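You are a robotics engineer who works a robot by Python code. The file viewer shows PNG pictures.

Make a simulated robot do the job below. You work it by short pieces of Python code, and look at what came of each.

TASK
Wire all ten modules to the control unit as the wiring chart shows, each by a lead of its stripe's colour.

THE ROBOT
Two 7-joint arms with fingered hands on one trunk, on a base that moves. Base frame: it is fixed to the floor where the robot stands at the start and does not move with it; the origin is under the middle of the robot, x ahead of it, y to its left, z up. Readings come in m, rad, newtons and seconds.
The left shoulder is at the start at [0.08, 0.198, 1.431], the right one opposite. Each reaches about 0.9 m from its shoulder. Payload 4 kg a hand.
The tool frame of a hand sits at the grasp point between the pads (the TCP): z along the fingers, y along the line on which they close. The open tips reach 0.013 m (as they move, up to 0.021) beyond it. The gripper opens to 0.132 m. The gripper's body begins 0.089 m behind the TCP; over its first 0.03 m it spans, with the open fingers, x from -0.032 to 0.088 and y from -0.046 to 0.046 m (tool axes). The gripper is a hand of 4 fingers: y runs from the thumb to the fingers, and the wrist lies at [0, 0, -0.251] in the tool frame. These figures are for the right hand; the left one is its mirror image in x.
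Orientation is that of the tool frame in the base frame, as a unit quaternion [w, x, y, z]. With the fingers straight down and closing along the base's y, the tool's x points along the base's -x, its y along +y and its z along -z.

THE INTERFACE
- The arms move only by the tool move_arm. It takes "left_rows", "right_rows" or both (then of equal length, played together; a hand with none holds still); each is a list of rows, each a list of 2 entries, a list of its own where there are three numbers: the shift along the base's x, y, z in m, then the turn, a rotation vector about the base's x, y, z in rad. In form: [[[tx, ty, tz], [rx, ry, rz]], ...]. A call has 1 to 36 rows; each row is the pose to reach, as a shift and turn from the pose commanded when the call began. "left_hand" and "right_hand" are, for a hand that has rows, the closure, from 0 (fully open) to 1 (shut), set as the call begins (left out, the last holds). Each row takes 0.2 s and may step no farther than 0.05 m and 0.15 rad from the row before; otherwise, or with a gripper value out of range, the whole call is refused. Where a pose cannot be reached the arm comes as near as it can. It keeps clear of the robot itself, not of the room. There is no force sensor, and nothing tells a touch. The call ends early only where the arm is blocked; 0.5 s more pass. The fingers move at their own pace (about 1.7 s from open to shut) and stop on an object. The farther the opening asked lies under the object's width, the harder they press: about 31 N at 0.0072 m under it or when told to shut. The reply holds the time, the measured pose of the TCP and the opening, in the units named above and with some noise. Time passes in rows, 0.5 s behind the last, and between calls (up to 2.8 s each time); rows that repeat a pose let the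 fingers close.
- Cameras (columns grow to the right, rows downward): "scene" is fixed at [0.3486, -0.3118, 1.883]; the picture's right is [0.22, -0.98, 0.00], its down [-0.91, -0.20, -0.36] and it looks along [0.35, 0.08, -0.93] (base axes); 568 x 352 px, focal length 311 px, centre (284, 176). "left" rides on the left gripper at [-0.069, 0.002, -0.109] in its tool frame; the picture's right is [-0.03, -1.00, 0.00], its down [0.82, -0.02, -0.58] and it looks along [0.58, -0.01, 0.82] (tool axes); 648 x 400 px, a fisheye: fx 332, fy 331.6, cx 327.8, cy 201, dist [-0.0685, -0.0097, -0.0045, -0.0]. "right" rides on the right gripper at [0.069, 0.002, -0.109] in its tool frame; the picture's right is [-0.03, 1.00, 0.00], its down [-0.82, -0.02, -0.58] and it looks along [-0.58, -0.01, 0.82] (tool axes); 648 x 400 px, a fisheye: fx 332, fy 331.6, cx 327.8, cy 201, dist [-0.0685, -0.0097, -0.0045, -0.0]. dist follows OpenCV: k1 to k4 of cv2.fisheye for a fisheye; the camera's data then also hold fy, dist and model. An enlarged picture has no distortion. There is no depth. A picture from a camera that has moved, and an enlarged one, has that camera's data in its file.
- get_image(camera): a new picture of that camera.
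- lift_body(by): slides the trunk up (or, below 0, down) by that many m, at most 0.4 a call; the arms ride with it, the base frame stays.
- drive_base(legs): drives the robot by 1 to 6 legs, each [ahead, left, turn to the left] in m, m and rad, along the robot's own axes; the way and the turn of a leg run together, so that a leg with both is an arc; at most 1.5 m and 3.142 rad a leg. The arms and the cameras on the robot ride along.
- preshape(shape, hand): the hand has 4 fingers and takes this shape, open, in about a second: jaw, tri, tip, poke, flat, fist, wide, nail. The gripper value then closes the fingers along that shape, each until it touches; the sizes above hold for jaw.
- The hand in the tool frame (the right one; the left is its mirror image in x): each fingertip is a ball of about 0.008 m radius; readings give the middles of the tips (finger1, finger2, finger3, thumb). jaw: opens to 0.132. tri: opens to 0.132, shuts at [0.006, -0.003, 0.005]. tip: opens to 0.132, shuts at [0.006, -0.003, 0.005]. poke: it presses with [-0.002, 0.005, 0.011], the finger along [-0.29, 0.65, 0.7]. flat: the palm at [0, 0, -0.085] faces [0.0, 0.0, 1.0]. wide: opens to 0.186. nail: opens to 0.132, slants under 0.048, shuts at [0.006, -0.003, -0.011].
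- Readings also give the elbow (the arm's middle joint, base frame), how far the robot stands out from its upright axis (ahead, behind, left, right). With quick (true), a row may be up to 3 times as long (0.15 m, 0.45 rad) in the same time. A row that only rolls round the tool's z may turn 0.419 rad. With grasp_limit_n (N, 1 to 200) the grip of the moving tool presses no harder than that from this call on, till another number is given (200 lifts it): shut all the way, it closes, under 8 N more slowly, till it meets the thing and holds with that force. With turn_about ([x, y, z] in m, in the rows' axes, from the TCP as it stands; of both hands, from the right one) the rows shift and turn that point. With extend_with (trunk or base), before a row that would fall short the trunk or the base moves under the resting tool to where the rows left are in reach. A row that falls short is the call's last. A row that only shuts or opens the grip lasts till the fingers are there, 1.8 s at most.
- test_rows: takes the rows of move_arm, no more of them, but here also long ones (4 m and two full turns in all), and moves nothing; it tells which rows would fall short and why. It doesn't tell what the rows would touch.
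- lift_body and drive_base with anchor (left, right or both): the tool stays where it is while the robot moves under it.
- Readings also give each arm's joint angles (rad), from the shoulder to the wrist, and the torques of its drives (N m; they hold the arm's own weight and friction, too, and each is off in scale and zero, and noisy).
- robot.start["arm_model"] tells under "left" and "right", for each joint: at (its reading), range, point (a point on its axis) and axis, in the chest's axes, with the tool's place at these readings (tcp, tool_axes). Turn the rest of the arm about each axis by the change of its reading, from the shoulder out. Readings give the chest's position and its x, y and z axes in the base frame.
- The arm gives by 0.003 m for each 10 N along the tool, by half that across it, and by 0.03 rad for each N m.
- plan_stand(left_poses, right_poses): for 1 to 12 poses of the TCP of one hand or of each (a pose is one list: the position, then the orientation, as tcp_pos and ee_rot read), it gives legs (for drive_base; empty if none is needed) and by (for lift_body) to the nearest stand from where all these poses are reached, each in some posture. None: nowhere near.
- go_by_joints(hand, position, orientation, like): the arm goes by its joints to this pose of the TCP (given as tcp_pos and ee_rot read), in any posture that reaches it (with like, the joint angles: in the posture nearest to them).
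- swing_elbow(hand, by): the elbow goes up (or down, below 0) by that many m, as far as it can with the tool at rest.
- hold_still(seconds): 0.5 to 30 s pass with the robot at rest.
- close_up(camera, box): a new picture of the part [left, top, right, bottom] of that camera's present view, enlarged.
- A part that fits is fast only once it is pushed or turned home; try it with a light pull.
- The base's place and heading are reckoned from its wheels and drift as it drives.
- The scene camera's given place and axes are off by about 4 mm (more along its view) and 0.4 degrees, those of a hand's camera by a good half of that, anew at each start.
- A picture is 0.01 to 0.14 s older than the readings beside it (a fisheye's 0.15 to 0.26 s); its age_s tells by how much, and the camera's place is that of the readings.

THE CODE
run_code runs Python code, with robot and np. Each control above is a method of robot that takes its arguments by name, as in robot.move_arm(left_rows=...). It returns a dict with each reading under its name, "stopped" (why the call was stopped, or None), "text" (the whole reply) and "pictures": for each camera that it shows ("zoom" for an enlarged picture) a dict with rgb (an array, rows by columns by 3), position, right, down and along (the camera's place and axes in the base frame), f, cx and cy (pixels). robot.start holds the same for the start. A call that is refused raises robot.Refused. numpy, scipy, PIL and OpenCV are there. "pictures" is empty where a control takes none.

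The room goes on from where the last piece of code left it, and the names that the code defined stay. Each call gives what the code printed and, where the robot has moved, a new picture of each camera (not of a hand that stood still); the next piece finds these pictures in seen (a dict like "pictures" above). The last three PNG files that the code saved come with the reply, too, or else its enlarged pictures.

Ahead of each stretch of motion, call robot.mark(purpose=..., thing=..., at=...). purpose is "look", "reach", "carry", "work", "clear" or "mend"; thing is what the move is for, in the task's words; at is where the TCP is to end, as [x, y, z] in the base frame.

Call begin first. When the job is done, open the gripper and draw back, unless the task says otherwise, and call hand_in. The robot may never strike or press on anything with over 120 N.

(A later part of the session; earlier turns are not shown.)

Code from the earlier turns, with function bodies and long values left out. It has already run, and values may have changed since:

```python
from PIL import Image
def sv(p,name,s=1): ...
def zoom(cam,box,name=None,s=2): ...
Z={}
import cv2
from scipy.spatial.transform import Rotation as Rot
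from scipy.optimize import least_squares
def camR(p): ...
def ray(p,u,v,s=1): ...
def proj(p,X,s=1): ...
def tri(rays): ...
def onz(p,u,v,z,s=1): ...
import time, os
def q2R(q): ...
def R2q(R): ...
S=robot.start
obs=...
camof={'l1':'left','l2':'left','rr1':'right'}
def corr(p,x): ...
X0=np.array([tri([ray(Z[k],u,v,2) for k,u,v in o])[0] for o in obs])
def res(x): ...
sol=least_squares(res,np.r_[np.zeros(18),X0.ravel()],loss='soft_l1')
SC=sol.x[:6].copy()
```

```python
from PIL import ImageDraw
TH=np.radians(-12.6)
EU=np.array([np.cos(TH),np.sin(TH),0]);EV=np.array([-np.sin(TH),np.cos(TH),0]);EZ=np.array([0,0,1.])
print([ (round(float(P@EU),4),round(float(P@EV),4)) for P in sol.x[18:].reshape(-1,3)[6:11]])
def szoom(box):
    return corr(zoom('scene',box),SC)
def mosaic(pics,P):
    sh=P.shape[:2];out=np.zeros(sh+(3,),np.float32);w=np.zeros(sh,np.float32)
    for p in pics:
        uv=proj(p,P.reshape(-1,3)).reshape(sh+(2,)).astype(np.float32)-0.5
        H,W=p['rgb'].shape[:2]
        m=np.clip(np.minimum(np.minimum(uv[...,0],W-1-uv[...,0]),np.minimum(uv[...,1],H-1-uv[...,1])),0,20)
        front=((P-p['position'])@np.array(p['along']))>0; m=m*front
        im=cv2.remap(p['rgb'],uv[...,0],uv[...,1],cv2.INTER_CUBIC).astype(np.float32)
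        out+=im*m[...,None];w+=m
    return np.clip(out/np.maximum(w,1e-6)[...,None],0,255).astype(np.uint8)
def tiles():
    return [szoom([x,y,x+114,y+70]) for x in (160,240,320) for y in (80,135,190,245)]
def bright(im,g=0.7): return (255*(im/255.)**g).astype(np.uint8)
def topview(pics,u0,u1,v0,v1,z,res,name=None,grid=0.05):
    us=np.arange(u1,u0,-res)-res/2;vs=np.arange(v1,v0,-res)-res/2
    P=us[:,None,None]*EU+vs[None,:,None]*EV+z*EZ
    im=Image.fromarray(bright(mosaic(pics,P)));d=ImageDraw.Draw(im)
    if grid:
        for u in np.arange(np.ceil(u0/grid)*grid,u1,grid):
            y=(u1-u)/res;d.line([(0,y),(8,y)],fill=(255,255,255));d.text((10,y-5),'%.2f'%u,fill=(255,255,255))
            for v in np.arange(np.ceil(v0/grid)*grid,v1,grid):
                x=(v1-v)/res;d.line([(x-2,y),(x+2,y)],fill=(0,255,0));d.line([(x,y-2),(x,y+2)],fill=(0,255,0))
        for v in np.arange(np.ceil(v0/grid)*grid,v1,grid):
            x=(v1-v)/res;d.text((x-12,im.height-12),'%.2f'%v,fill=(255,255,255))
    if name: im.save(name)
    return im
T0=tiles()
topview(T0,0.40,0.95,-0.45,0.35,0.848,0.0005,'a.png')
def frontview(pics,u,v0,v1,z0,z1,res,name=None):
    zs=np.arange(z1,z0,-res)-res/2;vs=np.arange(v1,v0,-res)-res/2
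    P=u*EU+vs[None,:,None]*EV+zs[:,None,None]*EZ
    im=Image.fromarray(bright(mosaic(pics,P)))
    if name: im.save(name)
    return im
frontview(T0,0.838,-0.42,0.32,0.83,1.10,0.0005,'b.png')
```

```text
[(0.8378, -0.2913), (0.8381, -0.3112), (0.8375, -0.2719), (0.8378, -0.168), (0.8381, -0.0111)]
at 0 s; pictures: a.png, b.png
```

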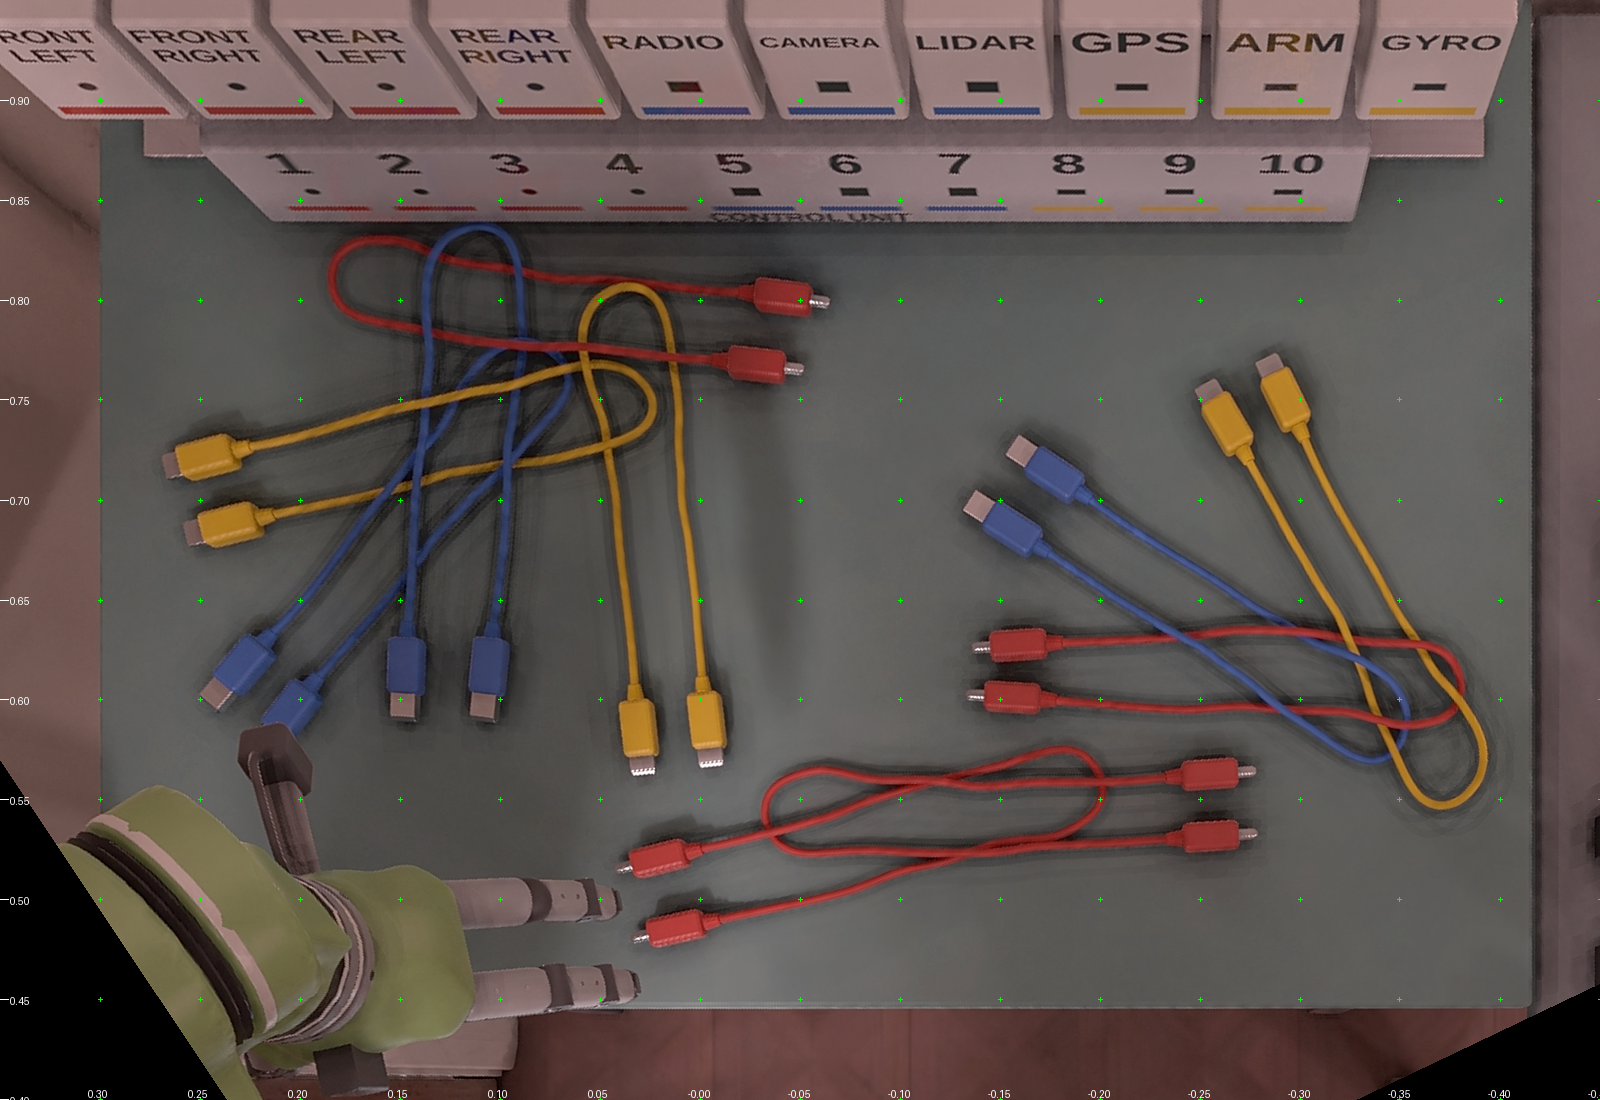

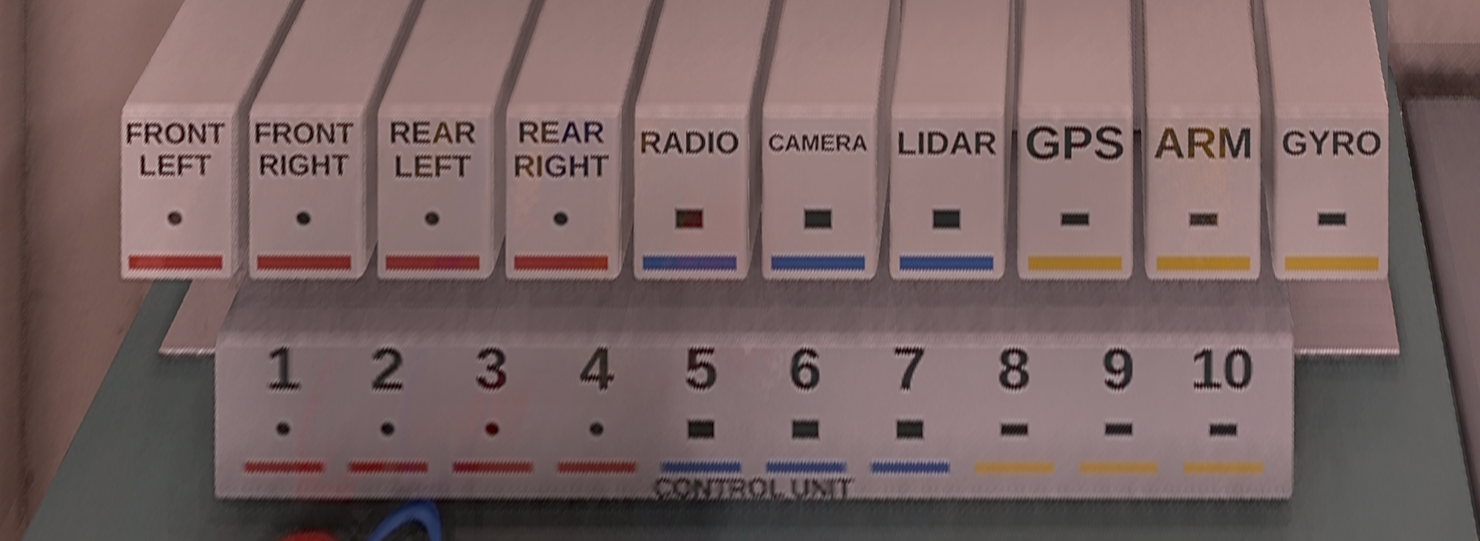

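```python
def uvz(P): return np.array([P@EU,P@EV,P[2]])
def W(u,v,z): return u*EU+v*EV+z*EZ
sc=corr(robot.start['pictures']['scene'],SC)
Z['w1']=szoom([0,100,284,352]); sv(Z['w1'],'a.png',2)
Z['w2']=zoom('right',[120,0,560,260]); Image.fromarray(bright(Z['w2']['rgb'],0.55)).resize((1100,1100)).save('b.png')
Z['w3']=zoom('left',[0,30,420,400]); Image.fromarray(bright(Z['w3']['rgb'],0.55)).resize((1000,1000)).save('c.png')
```

```text
at 0 s; pictures: a.png, b.png, c.png
```

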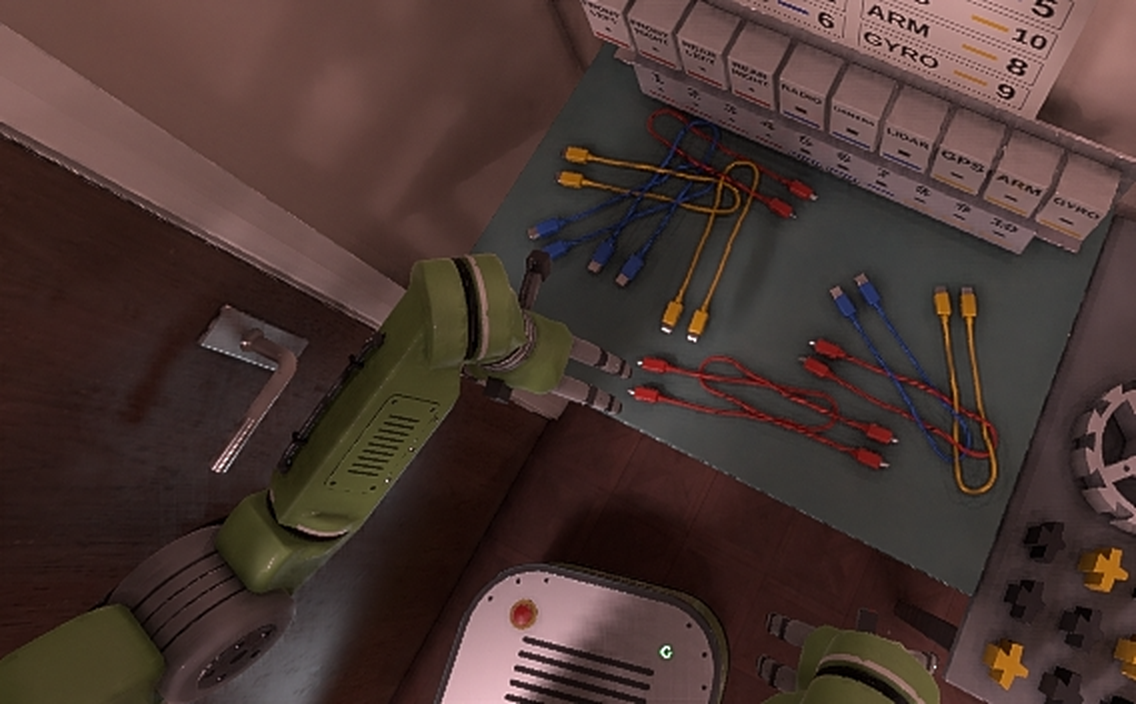

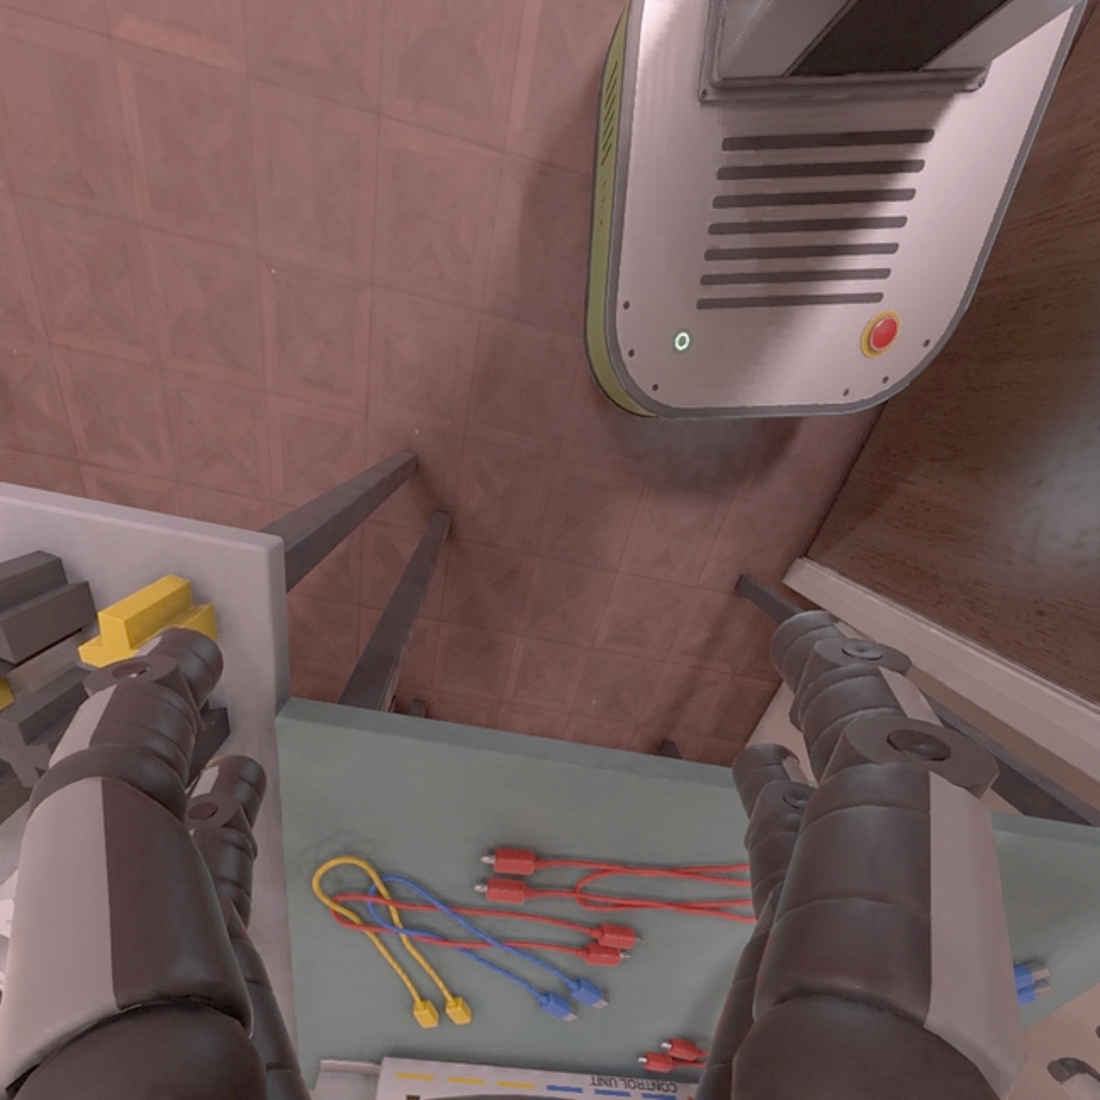

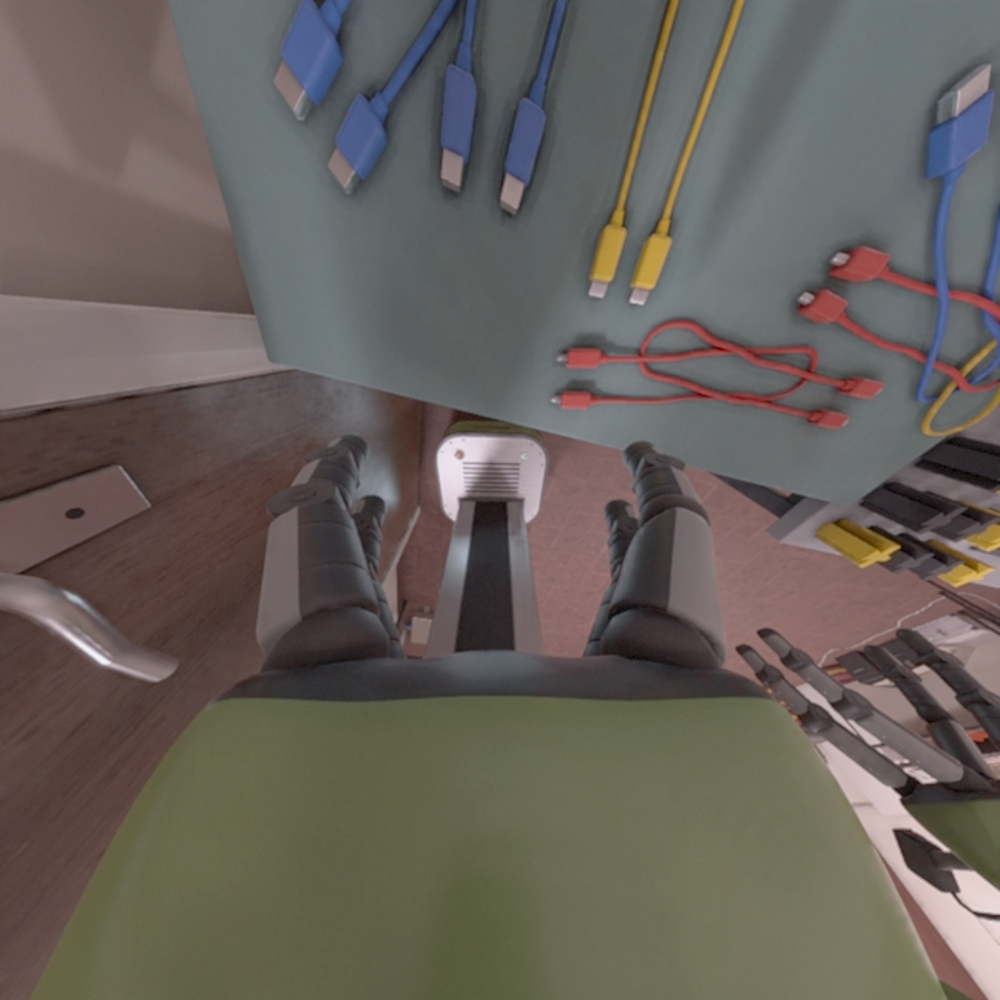

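```python
s2=1100/648
print('legs',uvz(onz(Z['w2'],440,515,0,s2)),uvz(onz(Z['w2'],408,460,0,s2)),uvz(onz(Z['w2'],745,585,0,s2)))
print('door floor',uvz(onz(Z['w2'],808,555,0,s2)),uvz(onz(Z['w2'],885,405,0,s2)),uvz(onz(Z['w1'],553,420,0,2)),uvz(onz(Z['w1'],395,700,0,2)))
print('handle end',[uvz(x) if i==0 else x for i,x in enumerate(tri([ray(Z['w1'],220,470,2),ray(Z['w3'],170,668,1000/648)]))])
print('base front',[uvz(x) if i==0 else x for i,x in enumerate(tri([ray(Z['w1'],523,612,2),ray(Z['w2'],882,333,s2)]))], tri([ray(Z['w1'],523,612,2),ray(Z['w2'],882,333,s2)]))
AM=robot.start['arm_model']
def rotm(a,t):
    K=np.array([[0,-a[2],a[1]],[a[2],0,-a[0]],[-a[1],a[0],0]]);return np.eye(3)+np.sin(t)*K+(1-np.cos(t))*K@K
class Arm:
    def __init__(s,h):
        m=AM[h];s.at=np.array(m['at']);s.rng=np.array(m['range']);s.pt=np.array(m['point']);s.ax=np.array(m['axis']);s.ax/=np.linalg.norm(s.ax,axis=1)[:,None]
        s.tcp=np.array(m['tcp']);s.R0=np.array(m['tool_axes']).T
    def fk(s,q,full=False):
        R=np.eye(3);t=np.zeros(3);P=[];A=[]
        for i in range(7):
            P.append(R@s.pt[i]+t);A.append(R@s.ax[i])
            Ri=rotm(s.ax[i],q[i]-s.at[i]);t=R@(s.pt[i]-Ri@s.pt[i])+t;R=R@Ri
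        p=R@s.tcp+t;Rt=R@s.R0
        return (p,Rt,np.array(P),np.array(A)) if full else (p,Rt)
    def ik(s,p,Rt,q0,it=60,margin=0.03):
        q=np.array(q0,float)
        for k in range(it):
            pc,Rc,P,A=s.fk(q,True)
            e=np.r_[p-pc,0.25*Rot.from_matrix(Rt@Rc.T).as_rotvec()]
            if np.linalg.norm(e)<2e-4: break
            J=np.r_[np.cross(A,pc-P).T,0.25*A.T]
            w=np.ones(7)
            for _ in range(3):
                Jw=J*w;dq=w*(Jw.T@np.linalg.solve(Jw@Jw.T+1e-4*np.eye(6),e))
                hit=((q<=s.rng[:,0]+margin+1e-9)&(dq<0))|((q>=s.rng[:,1]-margin-1e-9)&(dq>0))
                if not hit.any(): break
                w[hit]=0
            dq*=min(1,0.3/max(np.abs(dq).max(),1e-9))
            q=np.clip(q+dq,s.rng[:,0]+margin,s.rng[:,1]-margin)
        return q,np.linalg.norm(e)
ARM={h:Arm(h) for h in('left','right')}
def toolR(h,head,alpha,roll=0):
    """head: world heading of the plug; alpha: lean from the vertical, camera behind"""
    f=np.array([np.cos(head),np.sin(head),0]);z=f*np.sin(alpha)-EZ*np.cos(alpha)
    c=-f*np.cos(alpha)-EZ*np.sin(alpha)
    x=c if h=='right' else -c
    return np.array([x,np.cross(z,x),z]).T
print(toolR('right',0,0),toolR('left',0,0))
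```

```text
legs [ 0.4773 -0.3882  0.    ] [ 0.3946 -0.4602  0.    ] [0.4876 0.2745 0.    ]
door floor [0.4051 0.3737 0.    ] [0.1449 0.3684 0.    ] [0.417  0.3625 0.    ] [-0.166   0.3623  0.    ]
handle end [array([0.2335, 0.3087, 1.0197]), [0.0003, 0.0003]]
base front [array([0.1088, 0.1652, 0.2381]), [0.0045, 0.0045]] (array([0.1422, 0.1375, 0.2381]), [0.0045, 0.0045])
[[-1. -0.  0.]
 [-0.  1.  0.]
 [-0.  0. -1.]] [[ 1.  0.  0.]
 [ 0. -1.  0.]
 [ 0.  0. -1.]]
at 0 s; pictures: none, as the robot has not moved
```

```python
PV={i:0.1785-0.05222*(i-1) for i in range(1,11)}
MODS=['FRONT LEFT','FRONT RIGHT','REAR LEFT','REAR RIGHT','RADIO','CAMERA','LIDAR','GPS','ARM','GYRO']
MV={m:0.2325-0.06428*j for j,m in enumerate(MODS)}
CHART={'FRONT LEFT':3,'FRONT RIGHT':1,'REAR LEFT':4,'REAR RIGHT':2,'RADIO':6,'CAMERA':7,'LIDAR':5,'GPS':10,'ARM':8,'GYRO':9}
picks={'R1a':(0.802,-0.04,-93),'R1b':(0.768,-0.028,-95),'Y1a':(0.722,0.245,101),'Y1b':(0.688,0.235,101),'B1a':(0.618,0.228,140),'B1b':(0.595,0.205,140),
'B2a':(0.617,0.147,177),'B2b':(0.617,0.106,173),'Y2a':(0.586,0.031,-174),'Y2b':(0.59,-0.003,-174),'R2a':(0.52,0.02,103),'R2b':(0.485,0.012,101),
'R3a':(0.563,-0.255,-88),'R3b':(0.532,-0.255,-88),'R4a':(0.627,-0.16,93),'R4b':(0.60,-0.157,88),'B3a':(0.712,-0.178,55),'B3b':(0.685,-0.157,57),'Y3a':(0.738,-0.263,25),'Y3b':(0.752,-0.293,23)}
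def reach(h,base,zc,u,v,z,hd,al):
    p=np.array([u-base[0],v-base[1],z-zc]);Rt=toolR(h,np.radians(hd),np.radians(al))
    wr=p-0.251*Rt[:,2];sy=0.198 if h=='left' else -0.198
    az=np.arctan2(wr[1]-sy,wr[0]-0.078);best=None
    for j7 in(-2,0,2):
        q0=[az if h=='left' else -az,0.2,0.6,1.0,2.0,2.0,j7]
        q,e=ARM[h].ik(p,Rt,q0,40)
        if e<1e-3 and q[5]>0: return q
    return None
t=time.time()
for base,zc in(((0.16,-0.056),1.43),((0.22,-0.056),1.43),((0.22,-0.056),1.36),((0.27,-0.056),1.43)):
    print(base,zc)
    for h in('left','right'):
        print(' ',h,'ports',[i for i in PV if reach(h,base,zc,0.826,PV[i],0.8855,0,30) is not None],'mods',[j+1 for j,m in enumerate(MODS) if reach(h,base,zc,0.826,MV[m],0.991,0,30) is not None])
        print('    no:',[k for k,(u,v,hd) in picks.items() if k[-1]=='a' and reach(h,base,zc,u,v,0.848,hd,30) is None])
print(time.time()-t)
```

```text
(0.16, -0.056) 1.43
  left ports [1, 2, 3, 4, 5, 6, 7] mods [1, 2, 3, 4, 5, 6, 7, 8]
    no: ['R1a', 'R3a', 'R4a', 'B3a', 'Y3a']
  right ports [4, 5, 6, 7, 8, 9, 10] mods [3, 4, 5, 6, 7, 8, 9, 10]
    no: ['R1a', 'Y1a', 'B1a', 'B2a', 'Y2a', 'R2a', 'R4a', 'B3a', 'Y3a']
(0.22, -0.056) 1.43
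  left ports [1, 2, 3, 4, 5, 6, 7, 8, 9] mods [1, 2, 3, 4, 5, 6, 7, 8, 9]
    no: ['R1a', 'R3a', 'R4a', 'B3a', 'Y3a']
  right ports [2, 3, 4, 5, 6, 7, 8, 9, 10] mods [2, 3, 4, 5, 6, 7, 8, 9, 10]
    no: ['R1a', 'Y1a', 'B1a', 'B2a', 'R2a', 'R4a', 'B3a', 'Y3a']
(0.22, -0.056) 1.36
  left ports [1, 2, 3, 4, 5, 6, 7, 8, 9, 10] mods [1, 2, 3, 4, 5, 6, 7, 8, 9]
    no: ['R1a', 'R3a']
  right ports [1, 2, 3, 4, 5, 6, 7, 8, 9, 10] mods [1, 2, 3, 4, 5, 6, 7, 8, 9, 10]
    no: ['R1a', 'Y1a', 'B1a', 'B2a', 'R2a', 'B3a', 'Y3a']
(0.27, -0.056) 1.43
  left ports [1, 2, 3, 4, 5, 6, 7, 8, 9, 10] mods [1, 2, 3, 4, 5, 6, 7, 8, 9, 10]
    no: ['R1a', 'R3a', 'B3a']
  right ports [1, 2, 3, 4, 5, 6, 7, 8, 9, 10] mods [1, 2, 3, 4, 5, 6, 7, 8, 9, 10]
    no: ['R1a', 'Y1a', 'B1a', 'B2a', 'R2a', 'R4a', 'B3a', 'Y3a']
3.686624050140381
at 0 s; pictures: none, as the robot has not moved
```

```python
def wrapa(a): return (a+np.pi)%(2*np.pi)-np.pi
def ang_about(a,p,q):
    p=p-a*(a@p);q=q-a*(a@q);return np.arctan2(a@np.cross(p,q),p@q)
def all_ik(h,p,Rt,n=25):
    s=ARM[h];Wc=p-0.2512*Rt[:,2];W0=s.tcp-0.2512*s.R0[:,2]
    a1=s.ax[0];o=s.pt[1];d1=ang_about(a1,W0-o,Wc-o);q1=wrapa(s.at[0]+d1)
    R1=rotm(a1,d1);Wl=R1.T@(Wc-o)
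    a=s.ax[1];ez=a1*np.sign(a1[2]);ex=np.cross(a,ez)
    c=lambda v: complex(v@ex,v@ez)
    l1=c(s.pt[2]-o);l2=c(s.pt[3]-s.pt[2]);l3=c(W0-s.pt[3]);w=c(Wl)
    sg=np.sign(a@np.cross(ex,ez));out=[]
    for q3 in np.linspace(s.rng[2,0],s.rng[2,1],n):
        d3=q3-s.at[2];e3=np.exp(1j*sg*d3);A=l1+l2*e3;B=l3*e3
        cs=(abs(w)**2-abs(A)**2-abs(B)**2)/(2*abs(A)*abs(B))
        if abs(cs)>1: continue
        for sgn in(1,-1):
            d4=sg*wrapa(sgn*np.arccos(cs)-np.angle(B/A));q4=s.at[3]+d4
            if not s.rng[3,0]<=q4<=s.rng[3,1]: continue
            d2=sg*np.angle(w/(A+B*np.exp(1j*sg*d4)));q2=s.at[1]+d2
            M=(R1@rotm(a,d2+d3+d4)).T@Rt@s.R0.T
            a5,a6,a7=s.ax[4:];t=M@a7;k=a5@a6
            al=(k*(a6@a7)-a5@t)/(k*k-1);be=(k*(a5@t)-a6@a7)/(k*k-1);x=np.cross(a5,a6)
            g2=(1-al*al-be*be-2*al*be*k)/(x@x)
            if g2<0: continue
            for g in(1,-1):
                z=al*a5+be*a6+g*np.sqrt(g2)*x
                d6=ang_about(a6,a7,z);d5=ang_about(a5,z,t)
                N=(rotm(a5,d5)@rotm(a6,d6)).T@M;d7=ang_about(a7,x,N@x)
                q=np.array([q1,q2,q3,q4,wrapa(s.at[4]+d5),wrapa(s.at[5]+d6),wrapa(s.at[6]+d7)])
                m=np.minimum(q-s.rng[:,0],s.rng[:,1]-q).min()
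                if m>0: out.append((m,q))
    return out
def reach(h,base,zc,u,v,z,hd,al,br=1):
    p=np.array([u-base[0],v-base[1],z-zc]);Rt=toolR(h,np.radians(hd),np.radians(al))
    o=[x for x in all_ik(h,p,Rt) if x[1][5]*br>0]
    return max(o,key=lambda x:x[0]) if o else None
x=reach('right',(0.22,-0.056),1.43,0.745,-0.26,0.848,25,30);print(x)
for base,zc in(((0.16,-0.056),1.43),((0.22,-0.056),1.43),((0.22,-0.056),1.36),((0.27,-0.056),1.43),((0.27,-0.056),1.38)):
    print(base,zc)
    for h in('left','right'):
        print(' ',h,'ports',[i for i in PV if reach(h,base,zc,0.826,PV[i],0.8855,0,30) is not None],'mods',[j+1 for j,m in enumerate(MODS) if reach(h,base,zc,0.826,MV[m],0.991,0,30) is not None])
        print('    no:',[k for k,(u,v,hd) in picks.items() if k[-1]=='a' and reach(h,base,zc,u,v,0.848,hd,30) is None],'other branch no:',[k for k,(u,v,hd) in picks.items() if k[-1]=='a' and reach(h,base,zc,u,v,0.848,hd,30,-1) is None])
```

```text
None
(0.16, -0.056) 1.43
  left ports [1, 2, 3, 4, 5, 6, 7] mods [1, 2, 3, 4, 5, 6, 7, 8]
    no: ['R1a', 'R3a', 'R4a', 'B3a', 'Y3a'] other branch no: ['R1a', 'R4a', 'B3a', 'Y3a']
  right ports [4, 5, 6, 7, 8, 9, 10] mods [3, 4, 5, 6, 7, 8, 9, 10]
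    no: ['R1a', 'Y1a', 'B1a', 'B2a', 'Y2a', 'R2a', 'R4a', 'B3a', 'Y3a'] other branch no: ['R1a', 'Y1a', 'B1a', 'B2a', 'Y2a']
(0.22, -0.056) 1.43
  left ports [1, 2, 3, 4, 5, 6, 7, 8, 9] mods [1, 2, 3, 4, 5, 6, 7, 8, 9]
    no: ['R1a', 'R3a', 'R4a', 'B3a', 'Y3a'] other branch no: ['R4a', 'B3a', 'Y3a']
  right ports [2, 3, 4, 5, 6, 7, 8, 9, 10] mods [2, 3, 4, 5, 6, 7, 8, 9, 10]
    no: ['R1a', 'Y1a', 'B1a', 'B2a', 'R2a', 'R4a', 'B3a', 'Y3a'] other branch no: ['R1a', 'Y1a', 'B1a', 'B2a']
(0.22, -0.056) 1.36
  left ports [1, 2, 3, 4, 5, 6, 7, 8, 9, 10] mods [1, 2, 3, 4, 5, 6, 7, 8, 9]
    no: ['R1a', 'R3a'] other branch no: []
  right ports [1, 2, 3, 4, 5, 6, 7, 8, 9, 10] mods [2, 3, 4, 5, 6, 7, 8, 9, 10]
    no: ['R1a', 'Y1a', 'B1a', 'B2a', 'R2a', 'B3a', 'Y3a'] other branch no: ['R1a', 'Y1a', 'B1a', 'B2a']
(0.27, -0.056) 1.43
  left ports [1, 2, 3, 4, 5, 6, 7, 8, 9] mods [1, 2, 3, 4, 5, 6, 7, 8, 9, 10]
    no: ['R1a', 'R3a', 'Y3a'] other branch no: ['Y3a']
  right ports [1, 2, 3, 4, 5, 6, 7, 8, 9, 10] mods [1, 2, 3, 4, 5, 6, 7, 8, 9, 10]
    no: ['R1a', 'Y1a', 'B1a', 'B2a', 'R2a', 'R4a', 'B3a', 'Y3a'] other branch no: ['R1a', 'Y1a', 'B1a', 'B2a']
(0.27, -0.056) 1.38
  left ports [1, 2, 3, 4, 5, 6, 7, 8, 9, 10] mods [1, 2, 3, 4, 5, 6, 7, 8, 9, 10]
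    no: ['R1a', 'R3a'] other branch no: []
  right ports [1, 2, 3, 4, 5, 6, 7, 8, 9, 10] mods [1, 2, 3, 4, 5, 6, 7, 8, 9, 10]
    no: ['R1a', 'Y1a', 'B1a', 'R2a', 'B3a', 'Y3a'] other branch no: ['R1a']
at 0 s; pictures: none, as the robot has not moved
```

```python
robot.mark(purpose='reach',thing='lead plug (shape the hand for a pinch)',at=[0.4583,-0.0203,0.9876])
r=robot.preshape(shape='tip',hand='left');print(r['text'])
```

```text
time: 0.9
left_tcp_pos: [0.4581, -0.0203, 0.9879]
left_ee_rot: [-0.001, 0.0, 1.0, 0.001]
left_width: 0.132
left_shape: tip
left_fingertips: [[-0.0181, 0.0747, 0.0048], [0.0187, 0.0743, 0.0048], [0.0181, -0.0744, 0.0051], [-0.0178, -0.0748, 0.0052]]
left_joint angles: [-0.52, 0.073, 0.565, 1.346, 2.056, 2.625, -2.135]
left_joint torques: [-0.02, 11.59, 11.75, 4.59, -0.17, 0.05, 0.1]
left_elbow: [0.2026, 0.1263, 1.1487]
right_tcp_pos: [0.2651, -0.3753, 0.987]
right_ee_rot: [-0.001, 0.0, 1.0, 0.001]
right_width: 0.132
right_shape: jaw
right_fingertips: [[0.0171, 0.0739, 0.0053], [-0.0182, 0.0738, 0.0049], [-0.0178, -0.0749, 0.0056], [0.0184, -0.0746, 0.0043]]
right_joint angles: [0.764, -0.689, 0.897, 1.794, 2.016, 2.674, -0.318]
right_joint torques: [0.99, 2.59, 8.88, 6.91, 0.03, 0.04, 0.05]
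right_elbow: [0.0537, -0.1728, 1.142]
trunk travel left (down, up): [-0.84, 0.0]
robot x, y, heading: [-0.0027, -0.002, -0.0]
stands out: [0.553, 0.275, 0.289, 0.458]
chest position: [0.0015, -0.001, 1.4303]
chest axes: [[1.0, 0.0, -0.0013], [0.0, 1.0, 0.0008], [0.0013, -0.0008, 1.0]]
at 1 s; pictures: scene
```

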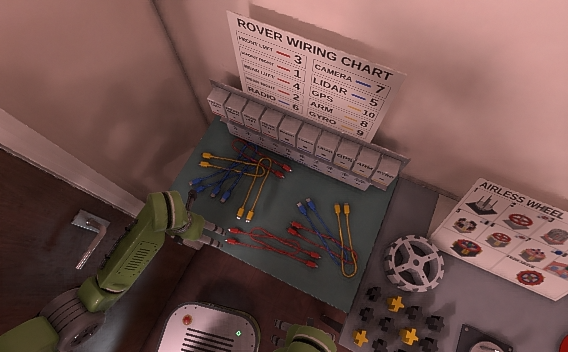

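```python
r=robot.move_arm(left_rows=[[[0,0,0],[0,0,0]]],left_hand=0.78);print(r['text'])
z=zoom('left',[130,40,520,400]);Image.fromarray(bright(z['rgb'],0.6)).resize((900,900)).save('a.png')
z=zoom('scene',[150,190,245,259]);Image.fromarray(bright(z['rgb'],0.6)).resize((1136,704)).save('b.png')
z=zoom('right',[560,290,648,400]);Image.fromarray(bright(z['rgb'],0.6)).save('c.png')
```

```text
time: 4.2
left_tcp_pos: [0.459, -0.0184, 0.9877]
left_ee_rot: [-0.001, 0.0, 1.0, 0.001]
left_width: 0.0293
left_shape: tip
left_fingertips: [[-0.0175, 0.0234, 0.0057], [0.018, 0.0232, 0.0052], [0.0174, -0.0228, 0.0052], [-0.0177, -0.0232, 0.0055]]
left_joint angles: [-0.52, 0.068, 0.569, 1.347, 2.054, 2.628, -2.14]
left_joint torques: [0.37, 11.2, 12.16, 4.89, -0.24, 0.1, 0.05]
left_elbow: [0.2024, 0.127, 1.15]
right_tcp_pos: [0.2651, -0.3754, 0.987]
right_ee_rot: [-0.001, 0.0, 1.0, 0.001]
right_width: 0.132
right_shape: jaw
right_fingertips: [[0.0171, 0.0739, 0.0053], [-0.0182, 0.0738, 0.0049], [-0.0178, -0.0749, 0.0056], [0.0184, -0.0746, 0.0043]]
right_joint angles: [0.764, -0.689, 0.897, 1.794, 2.016, 2.674, -0.318]
right_joint torques: [0.92, 2.74, 8.99, 6.84, 0.04, 0.04, 0.01]
right_elbow: [0.0537, -0.1728, 1.142]
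left joints allow a turn about the tool's z of: [1.047, -5.236]
trunk travel left (down, up): [-0.84, 0.0]
robot x, y, heading: [-0.0027, -0.002, -0.0]
stands out: [0.553, 0.275, 0.289, 0.458]
chest position: [0.0015, -0.0011, 1.4303]
chest axes: [[1.0, 0.0, -0.0014], [0.0, 1.0, 0.0008], [0.0014, -0.0008, 1.0]]
at 4 s; pictures: scene, left, a.png, b.png, c.png
```

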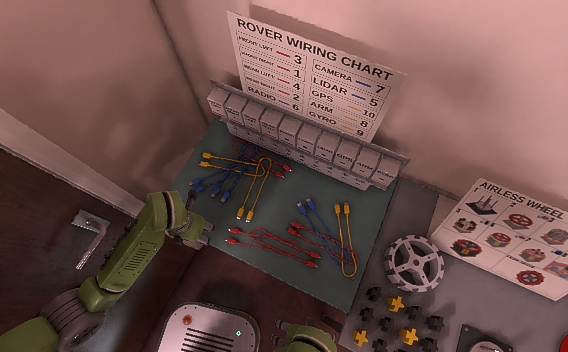

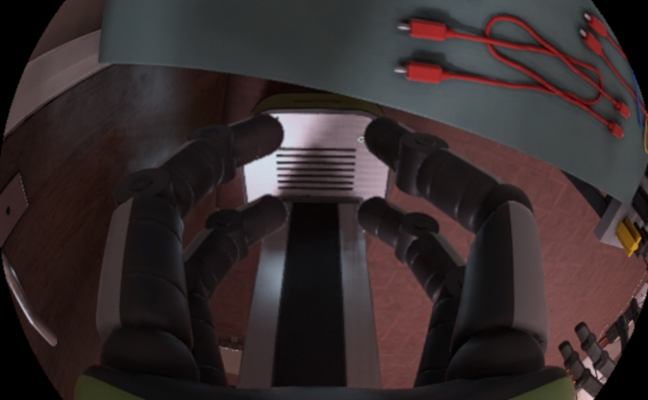

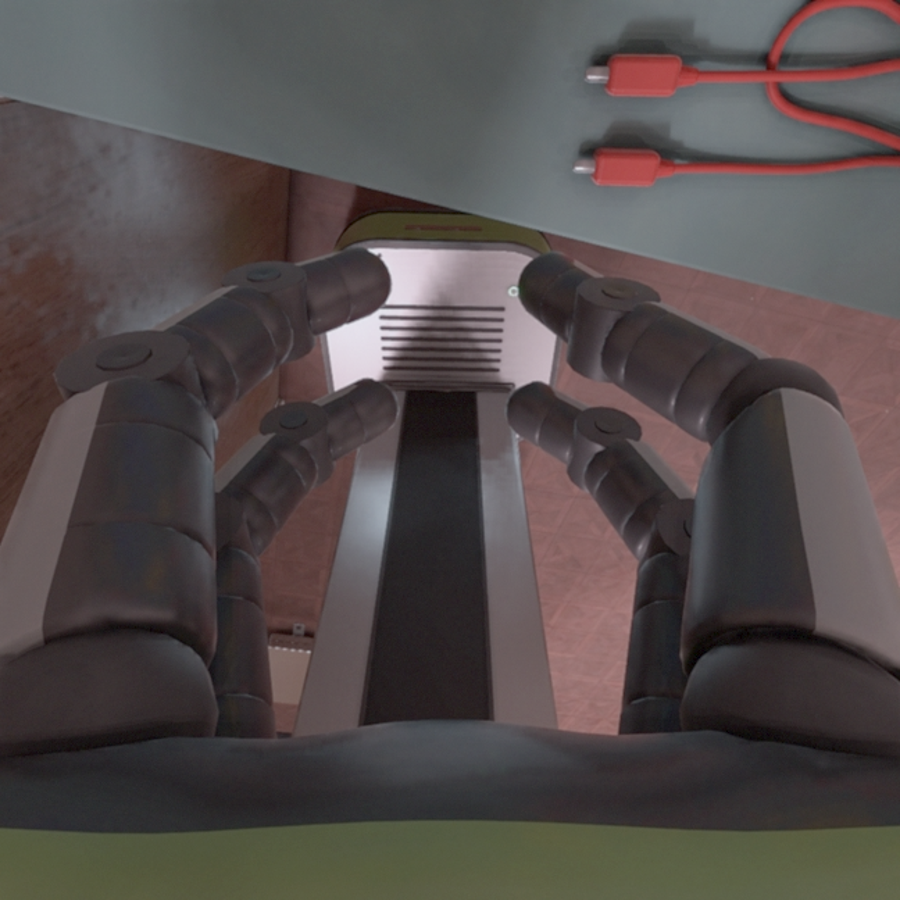

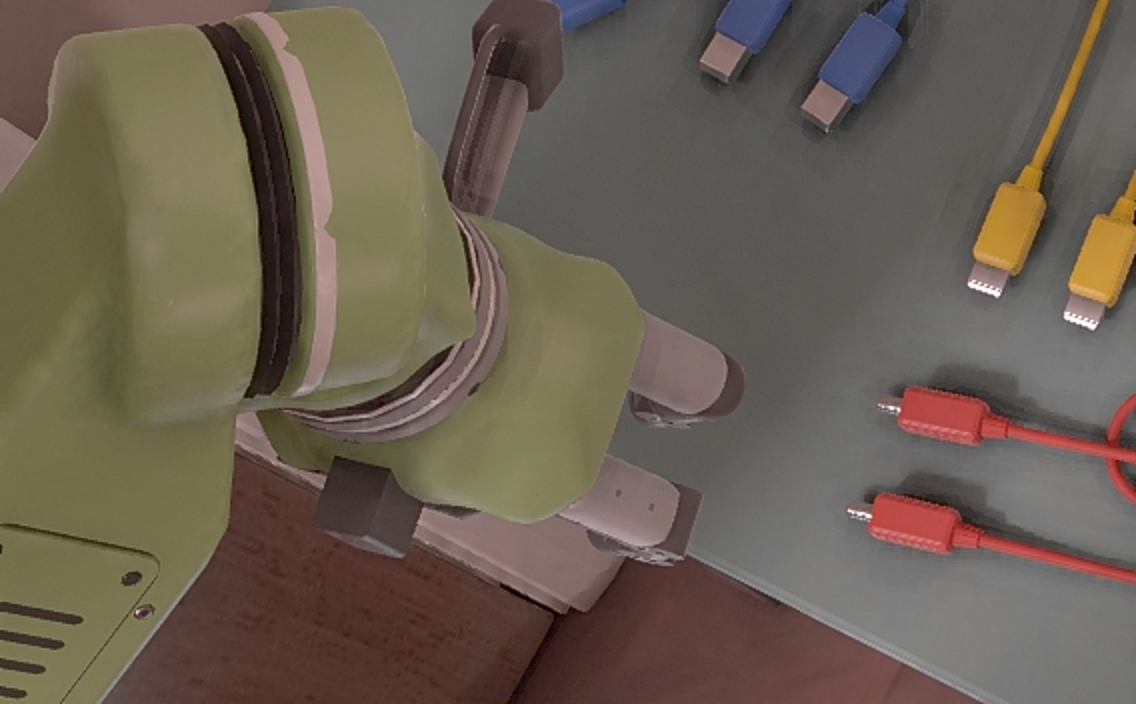

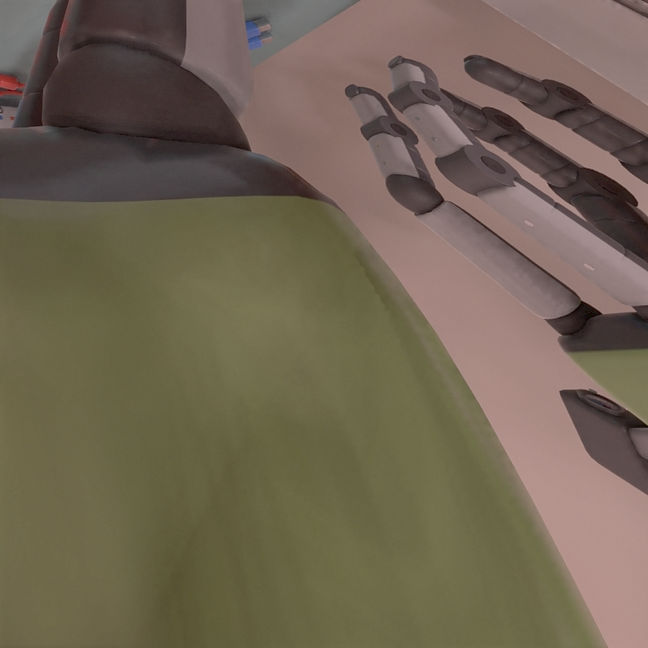

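```python
Z['hl']=szoom([150,200,245,259]);Z['hr']=szoom([255,293,350,352]);Z['hx']=zoom('right',[590,320,648,400])
def drawtool(p,h,rd,name,s=2,g=0.6):
    im=Image.fromarray(bright(p['rgb'],g));im=im.resize((im.width*s,im.height*s),Image.LANCZOS);d=ImageDraw.Draw(im)
    R=q2R(rd[h+'_ee_rot']);t=np.array(rd[h+'_tcp_pos']);sg=1 if h=='right' else -1
    for z in(-0.089,-0.119,-0.15,-0.18,-0.21):
        pts=proj(p,t+np.array([[sg*x,0,z] for x in(0,-0.02,-0.04,-0.06,-0.08)])@R.T,s)
        d.line([tuple(x) for x in pts],fill=(0,255,255))
        for x in pts: d.ellipse([x[0]-2,x[1]-2,x[0]+2,x[1]+2],fill=(255,255,0))
        d.text(tuple(pts[-1]),str(z),fill=(255,255,255))
    im.save(name)
drawtool(Z['hl'],'left',r,'a.png');drawtool(Z['hr'],'right',r,'b.png');drawtool(Z['hx'],'left',r,'c.png')
```

```text
at 4 s; pictures: a.png, b.png, c.png
```

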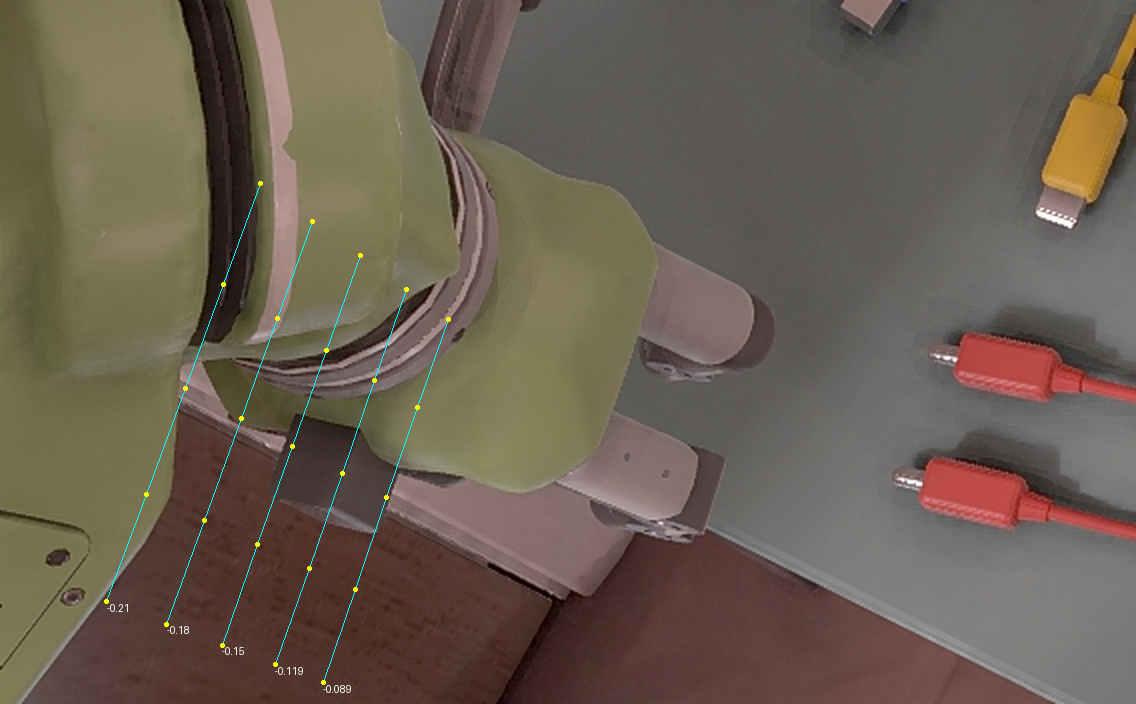

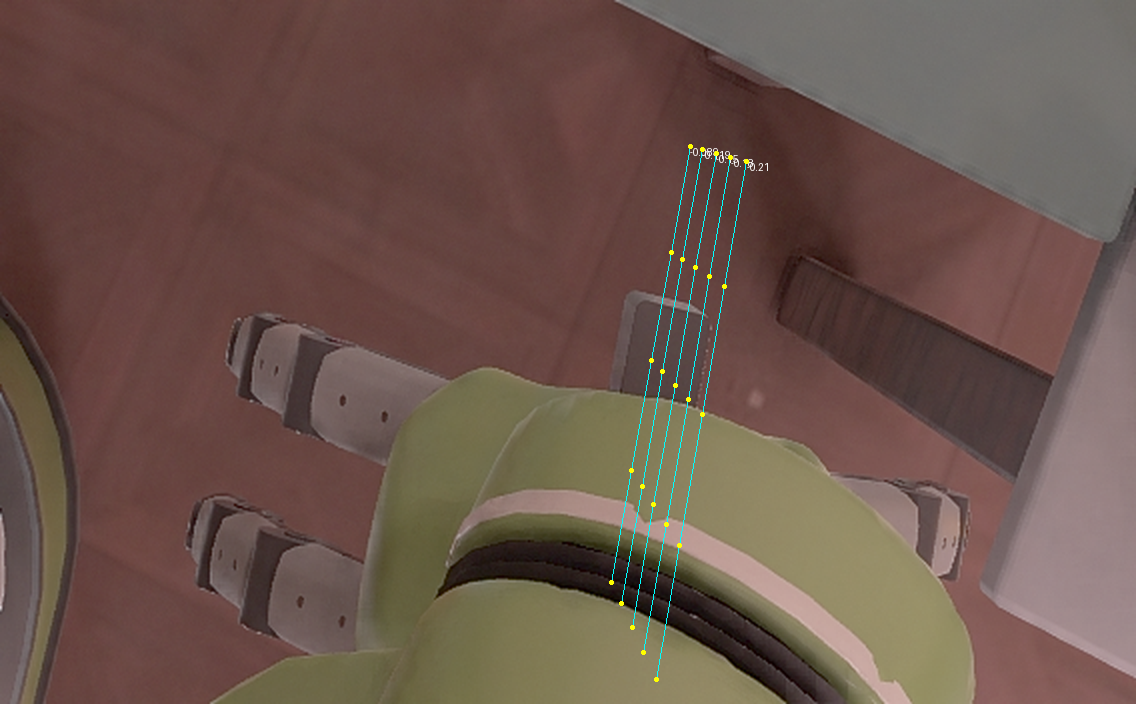

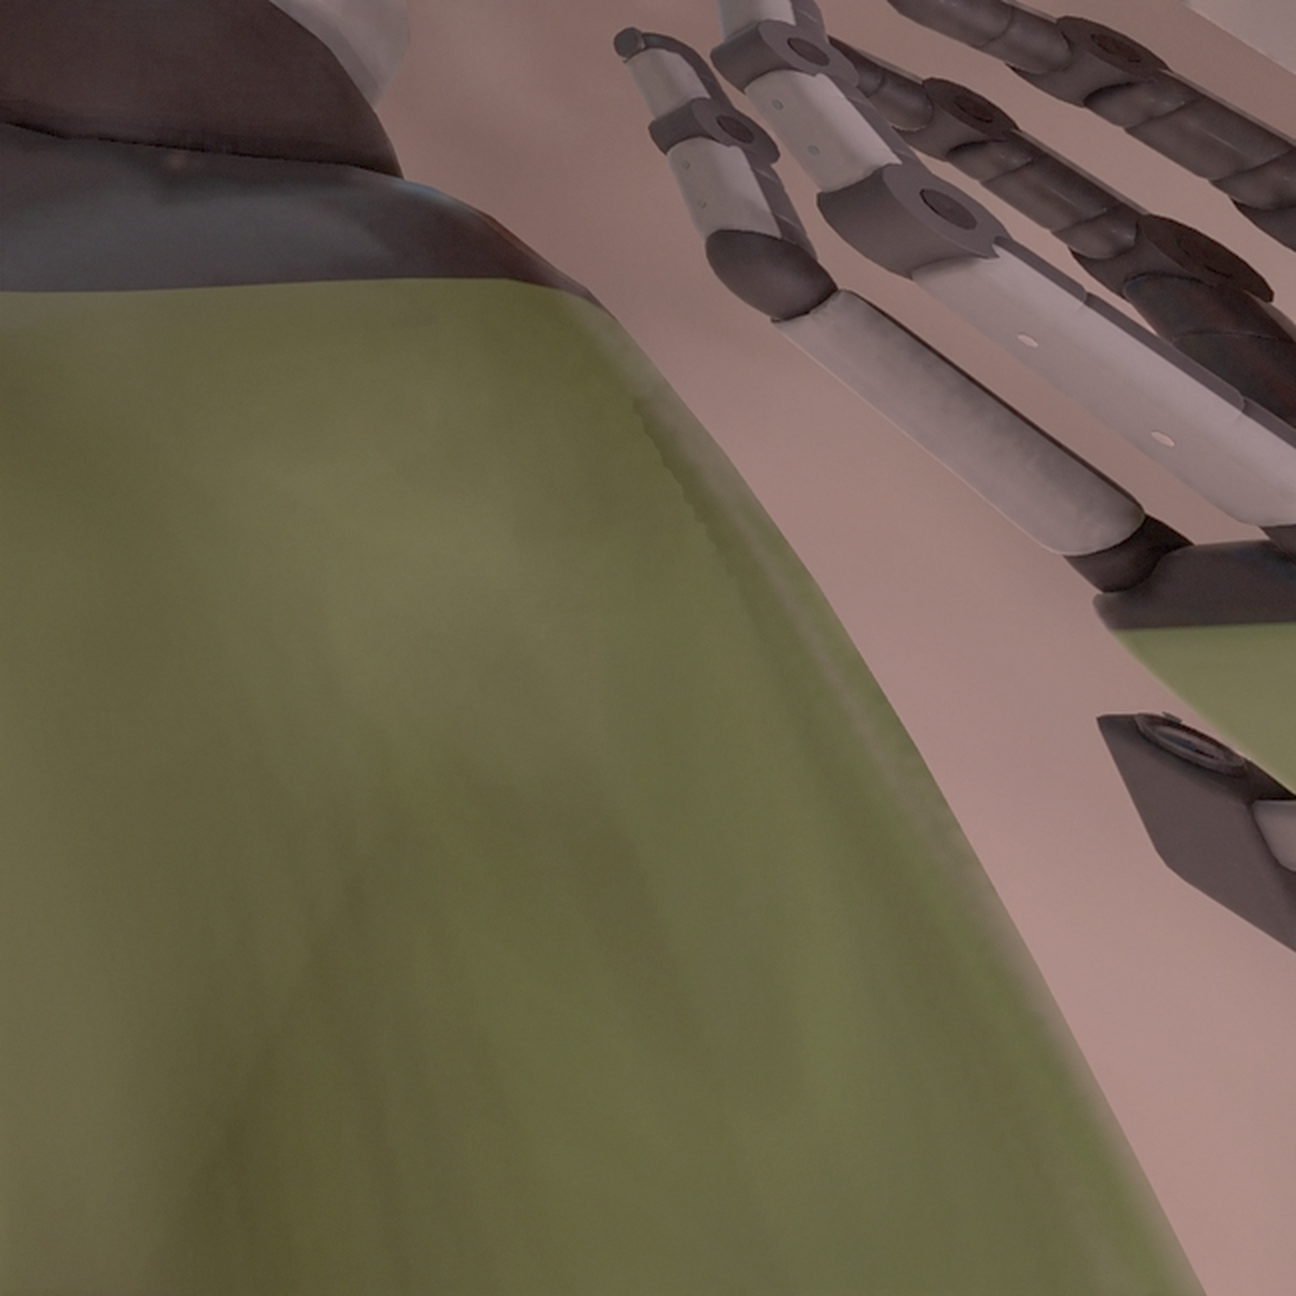

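```python
def hzoom(cam,X,half,name=None,size=900,g=0.65):
    """enlarge the hand camera round the world point X; half = half size in px of the raw picture"""
    p0=robot.get_image(camera=cam)['pictures'][cam]
    c=proj(p0,X)[0];H,Wd=p0['rgb'].shape[:2]
    x0=int(np.clip(c[0]-half,0,Wd-2*half));y0=int(np.clip(c[1]-half,0,H-2*half))
    z=zoom(cam,[x0,y0,x0+2*half,y0+2*half])
    if name: Image.fromarray(bright(z['rgb'],g)).resize((size,size),Image.LANCZOS).save(name)
    return z
Z['rA']=hzoom('left',W(0.503,0.016,0.848),45,'a.png')
Z['rB']=hzoom('right',W(0.548,-0.255,0.848),30,'b.png')
Z['rC']=hzoom('right',W(0.70,-0.17,0.848),30,'c.png')
for k in('rA','rB','rC'): print(Z[k]['f'],Z[k]['rgb'].shape)
```

```text
1475.5 (648, 648, 3)
2417.3 (648, 648, 3)
2417.3 (648, 648, 3)
at 4 s; pictures: a.png, b.png, c.png
```

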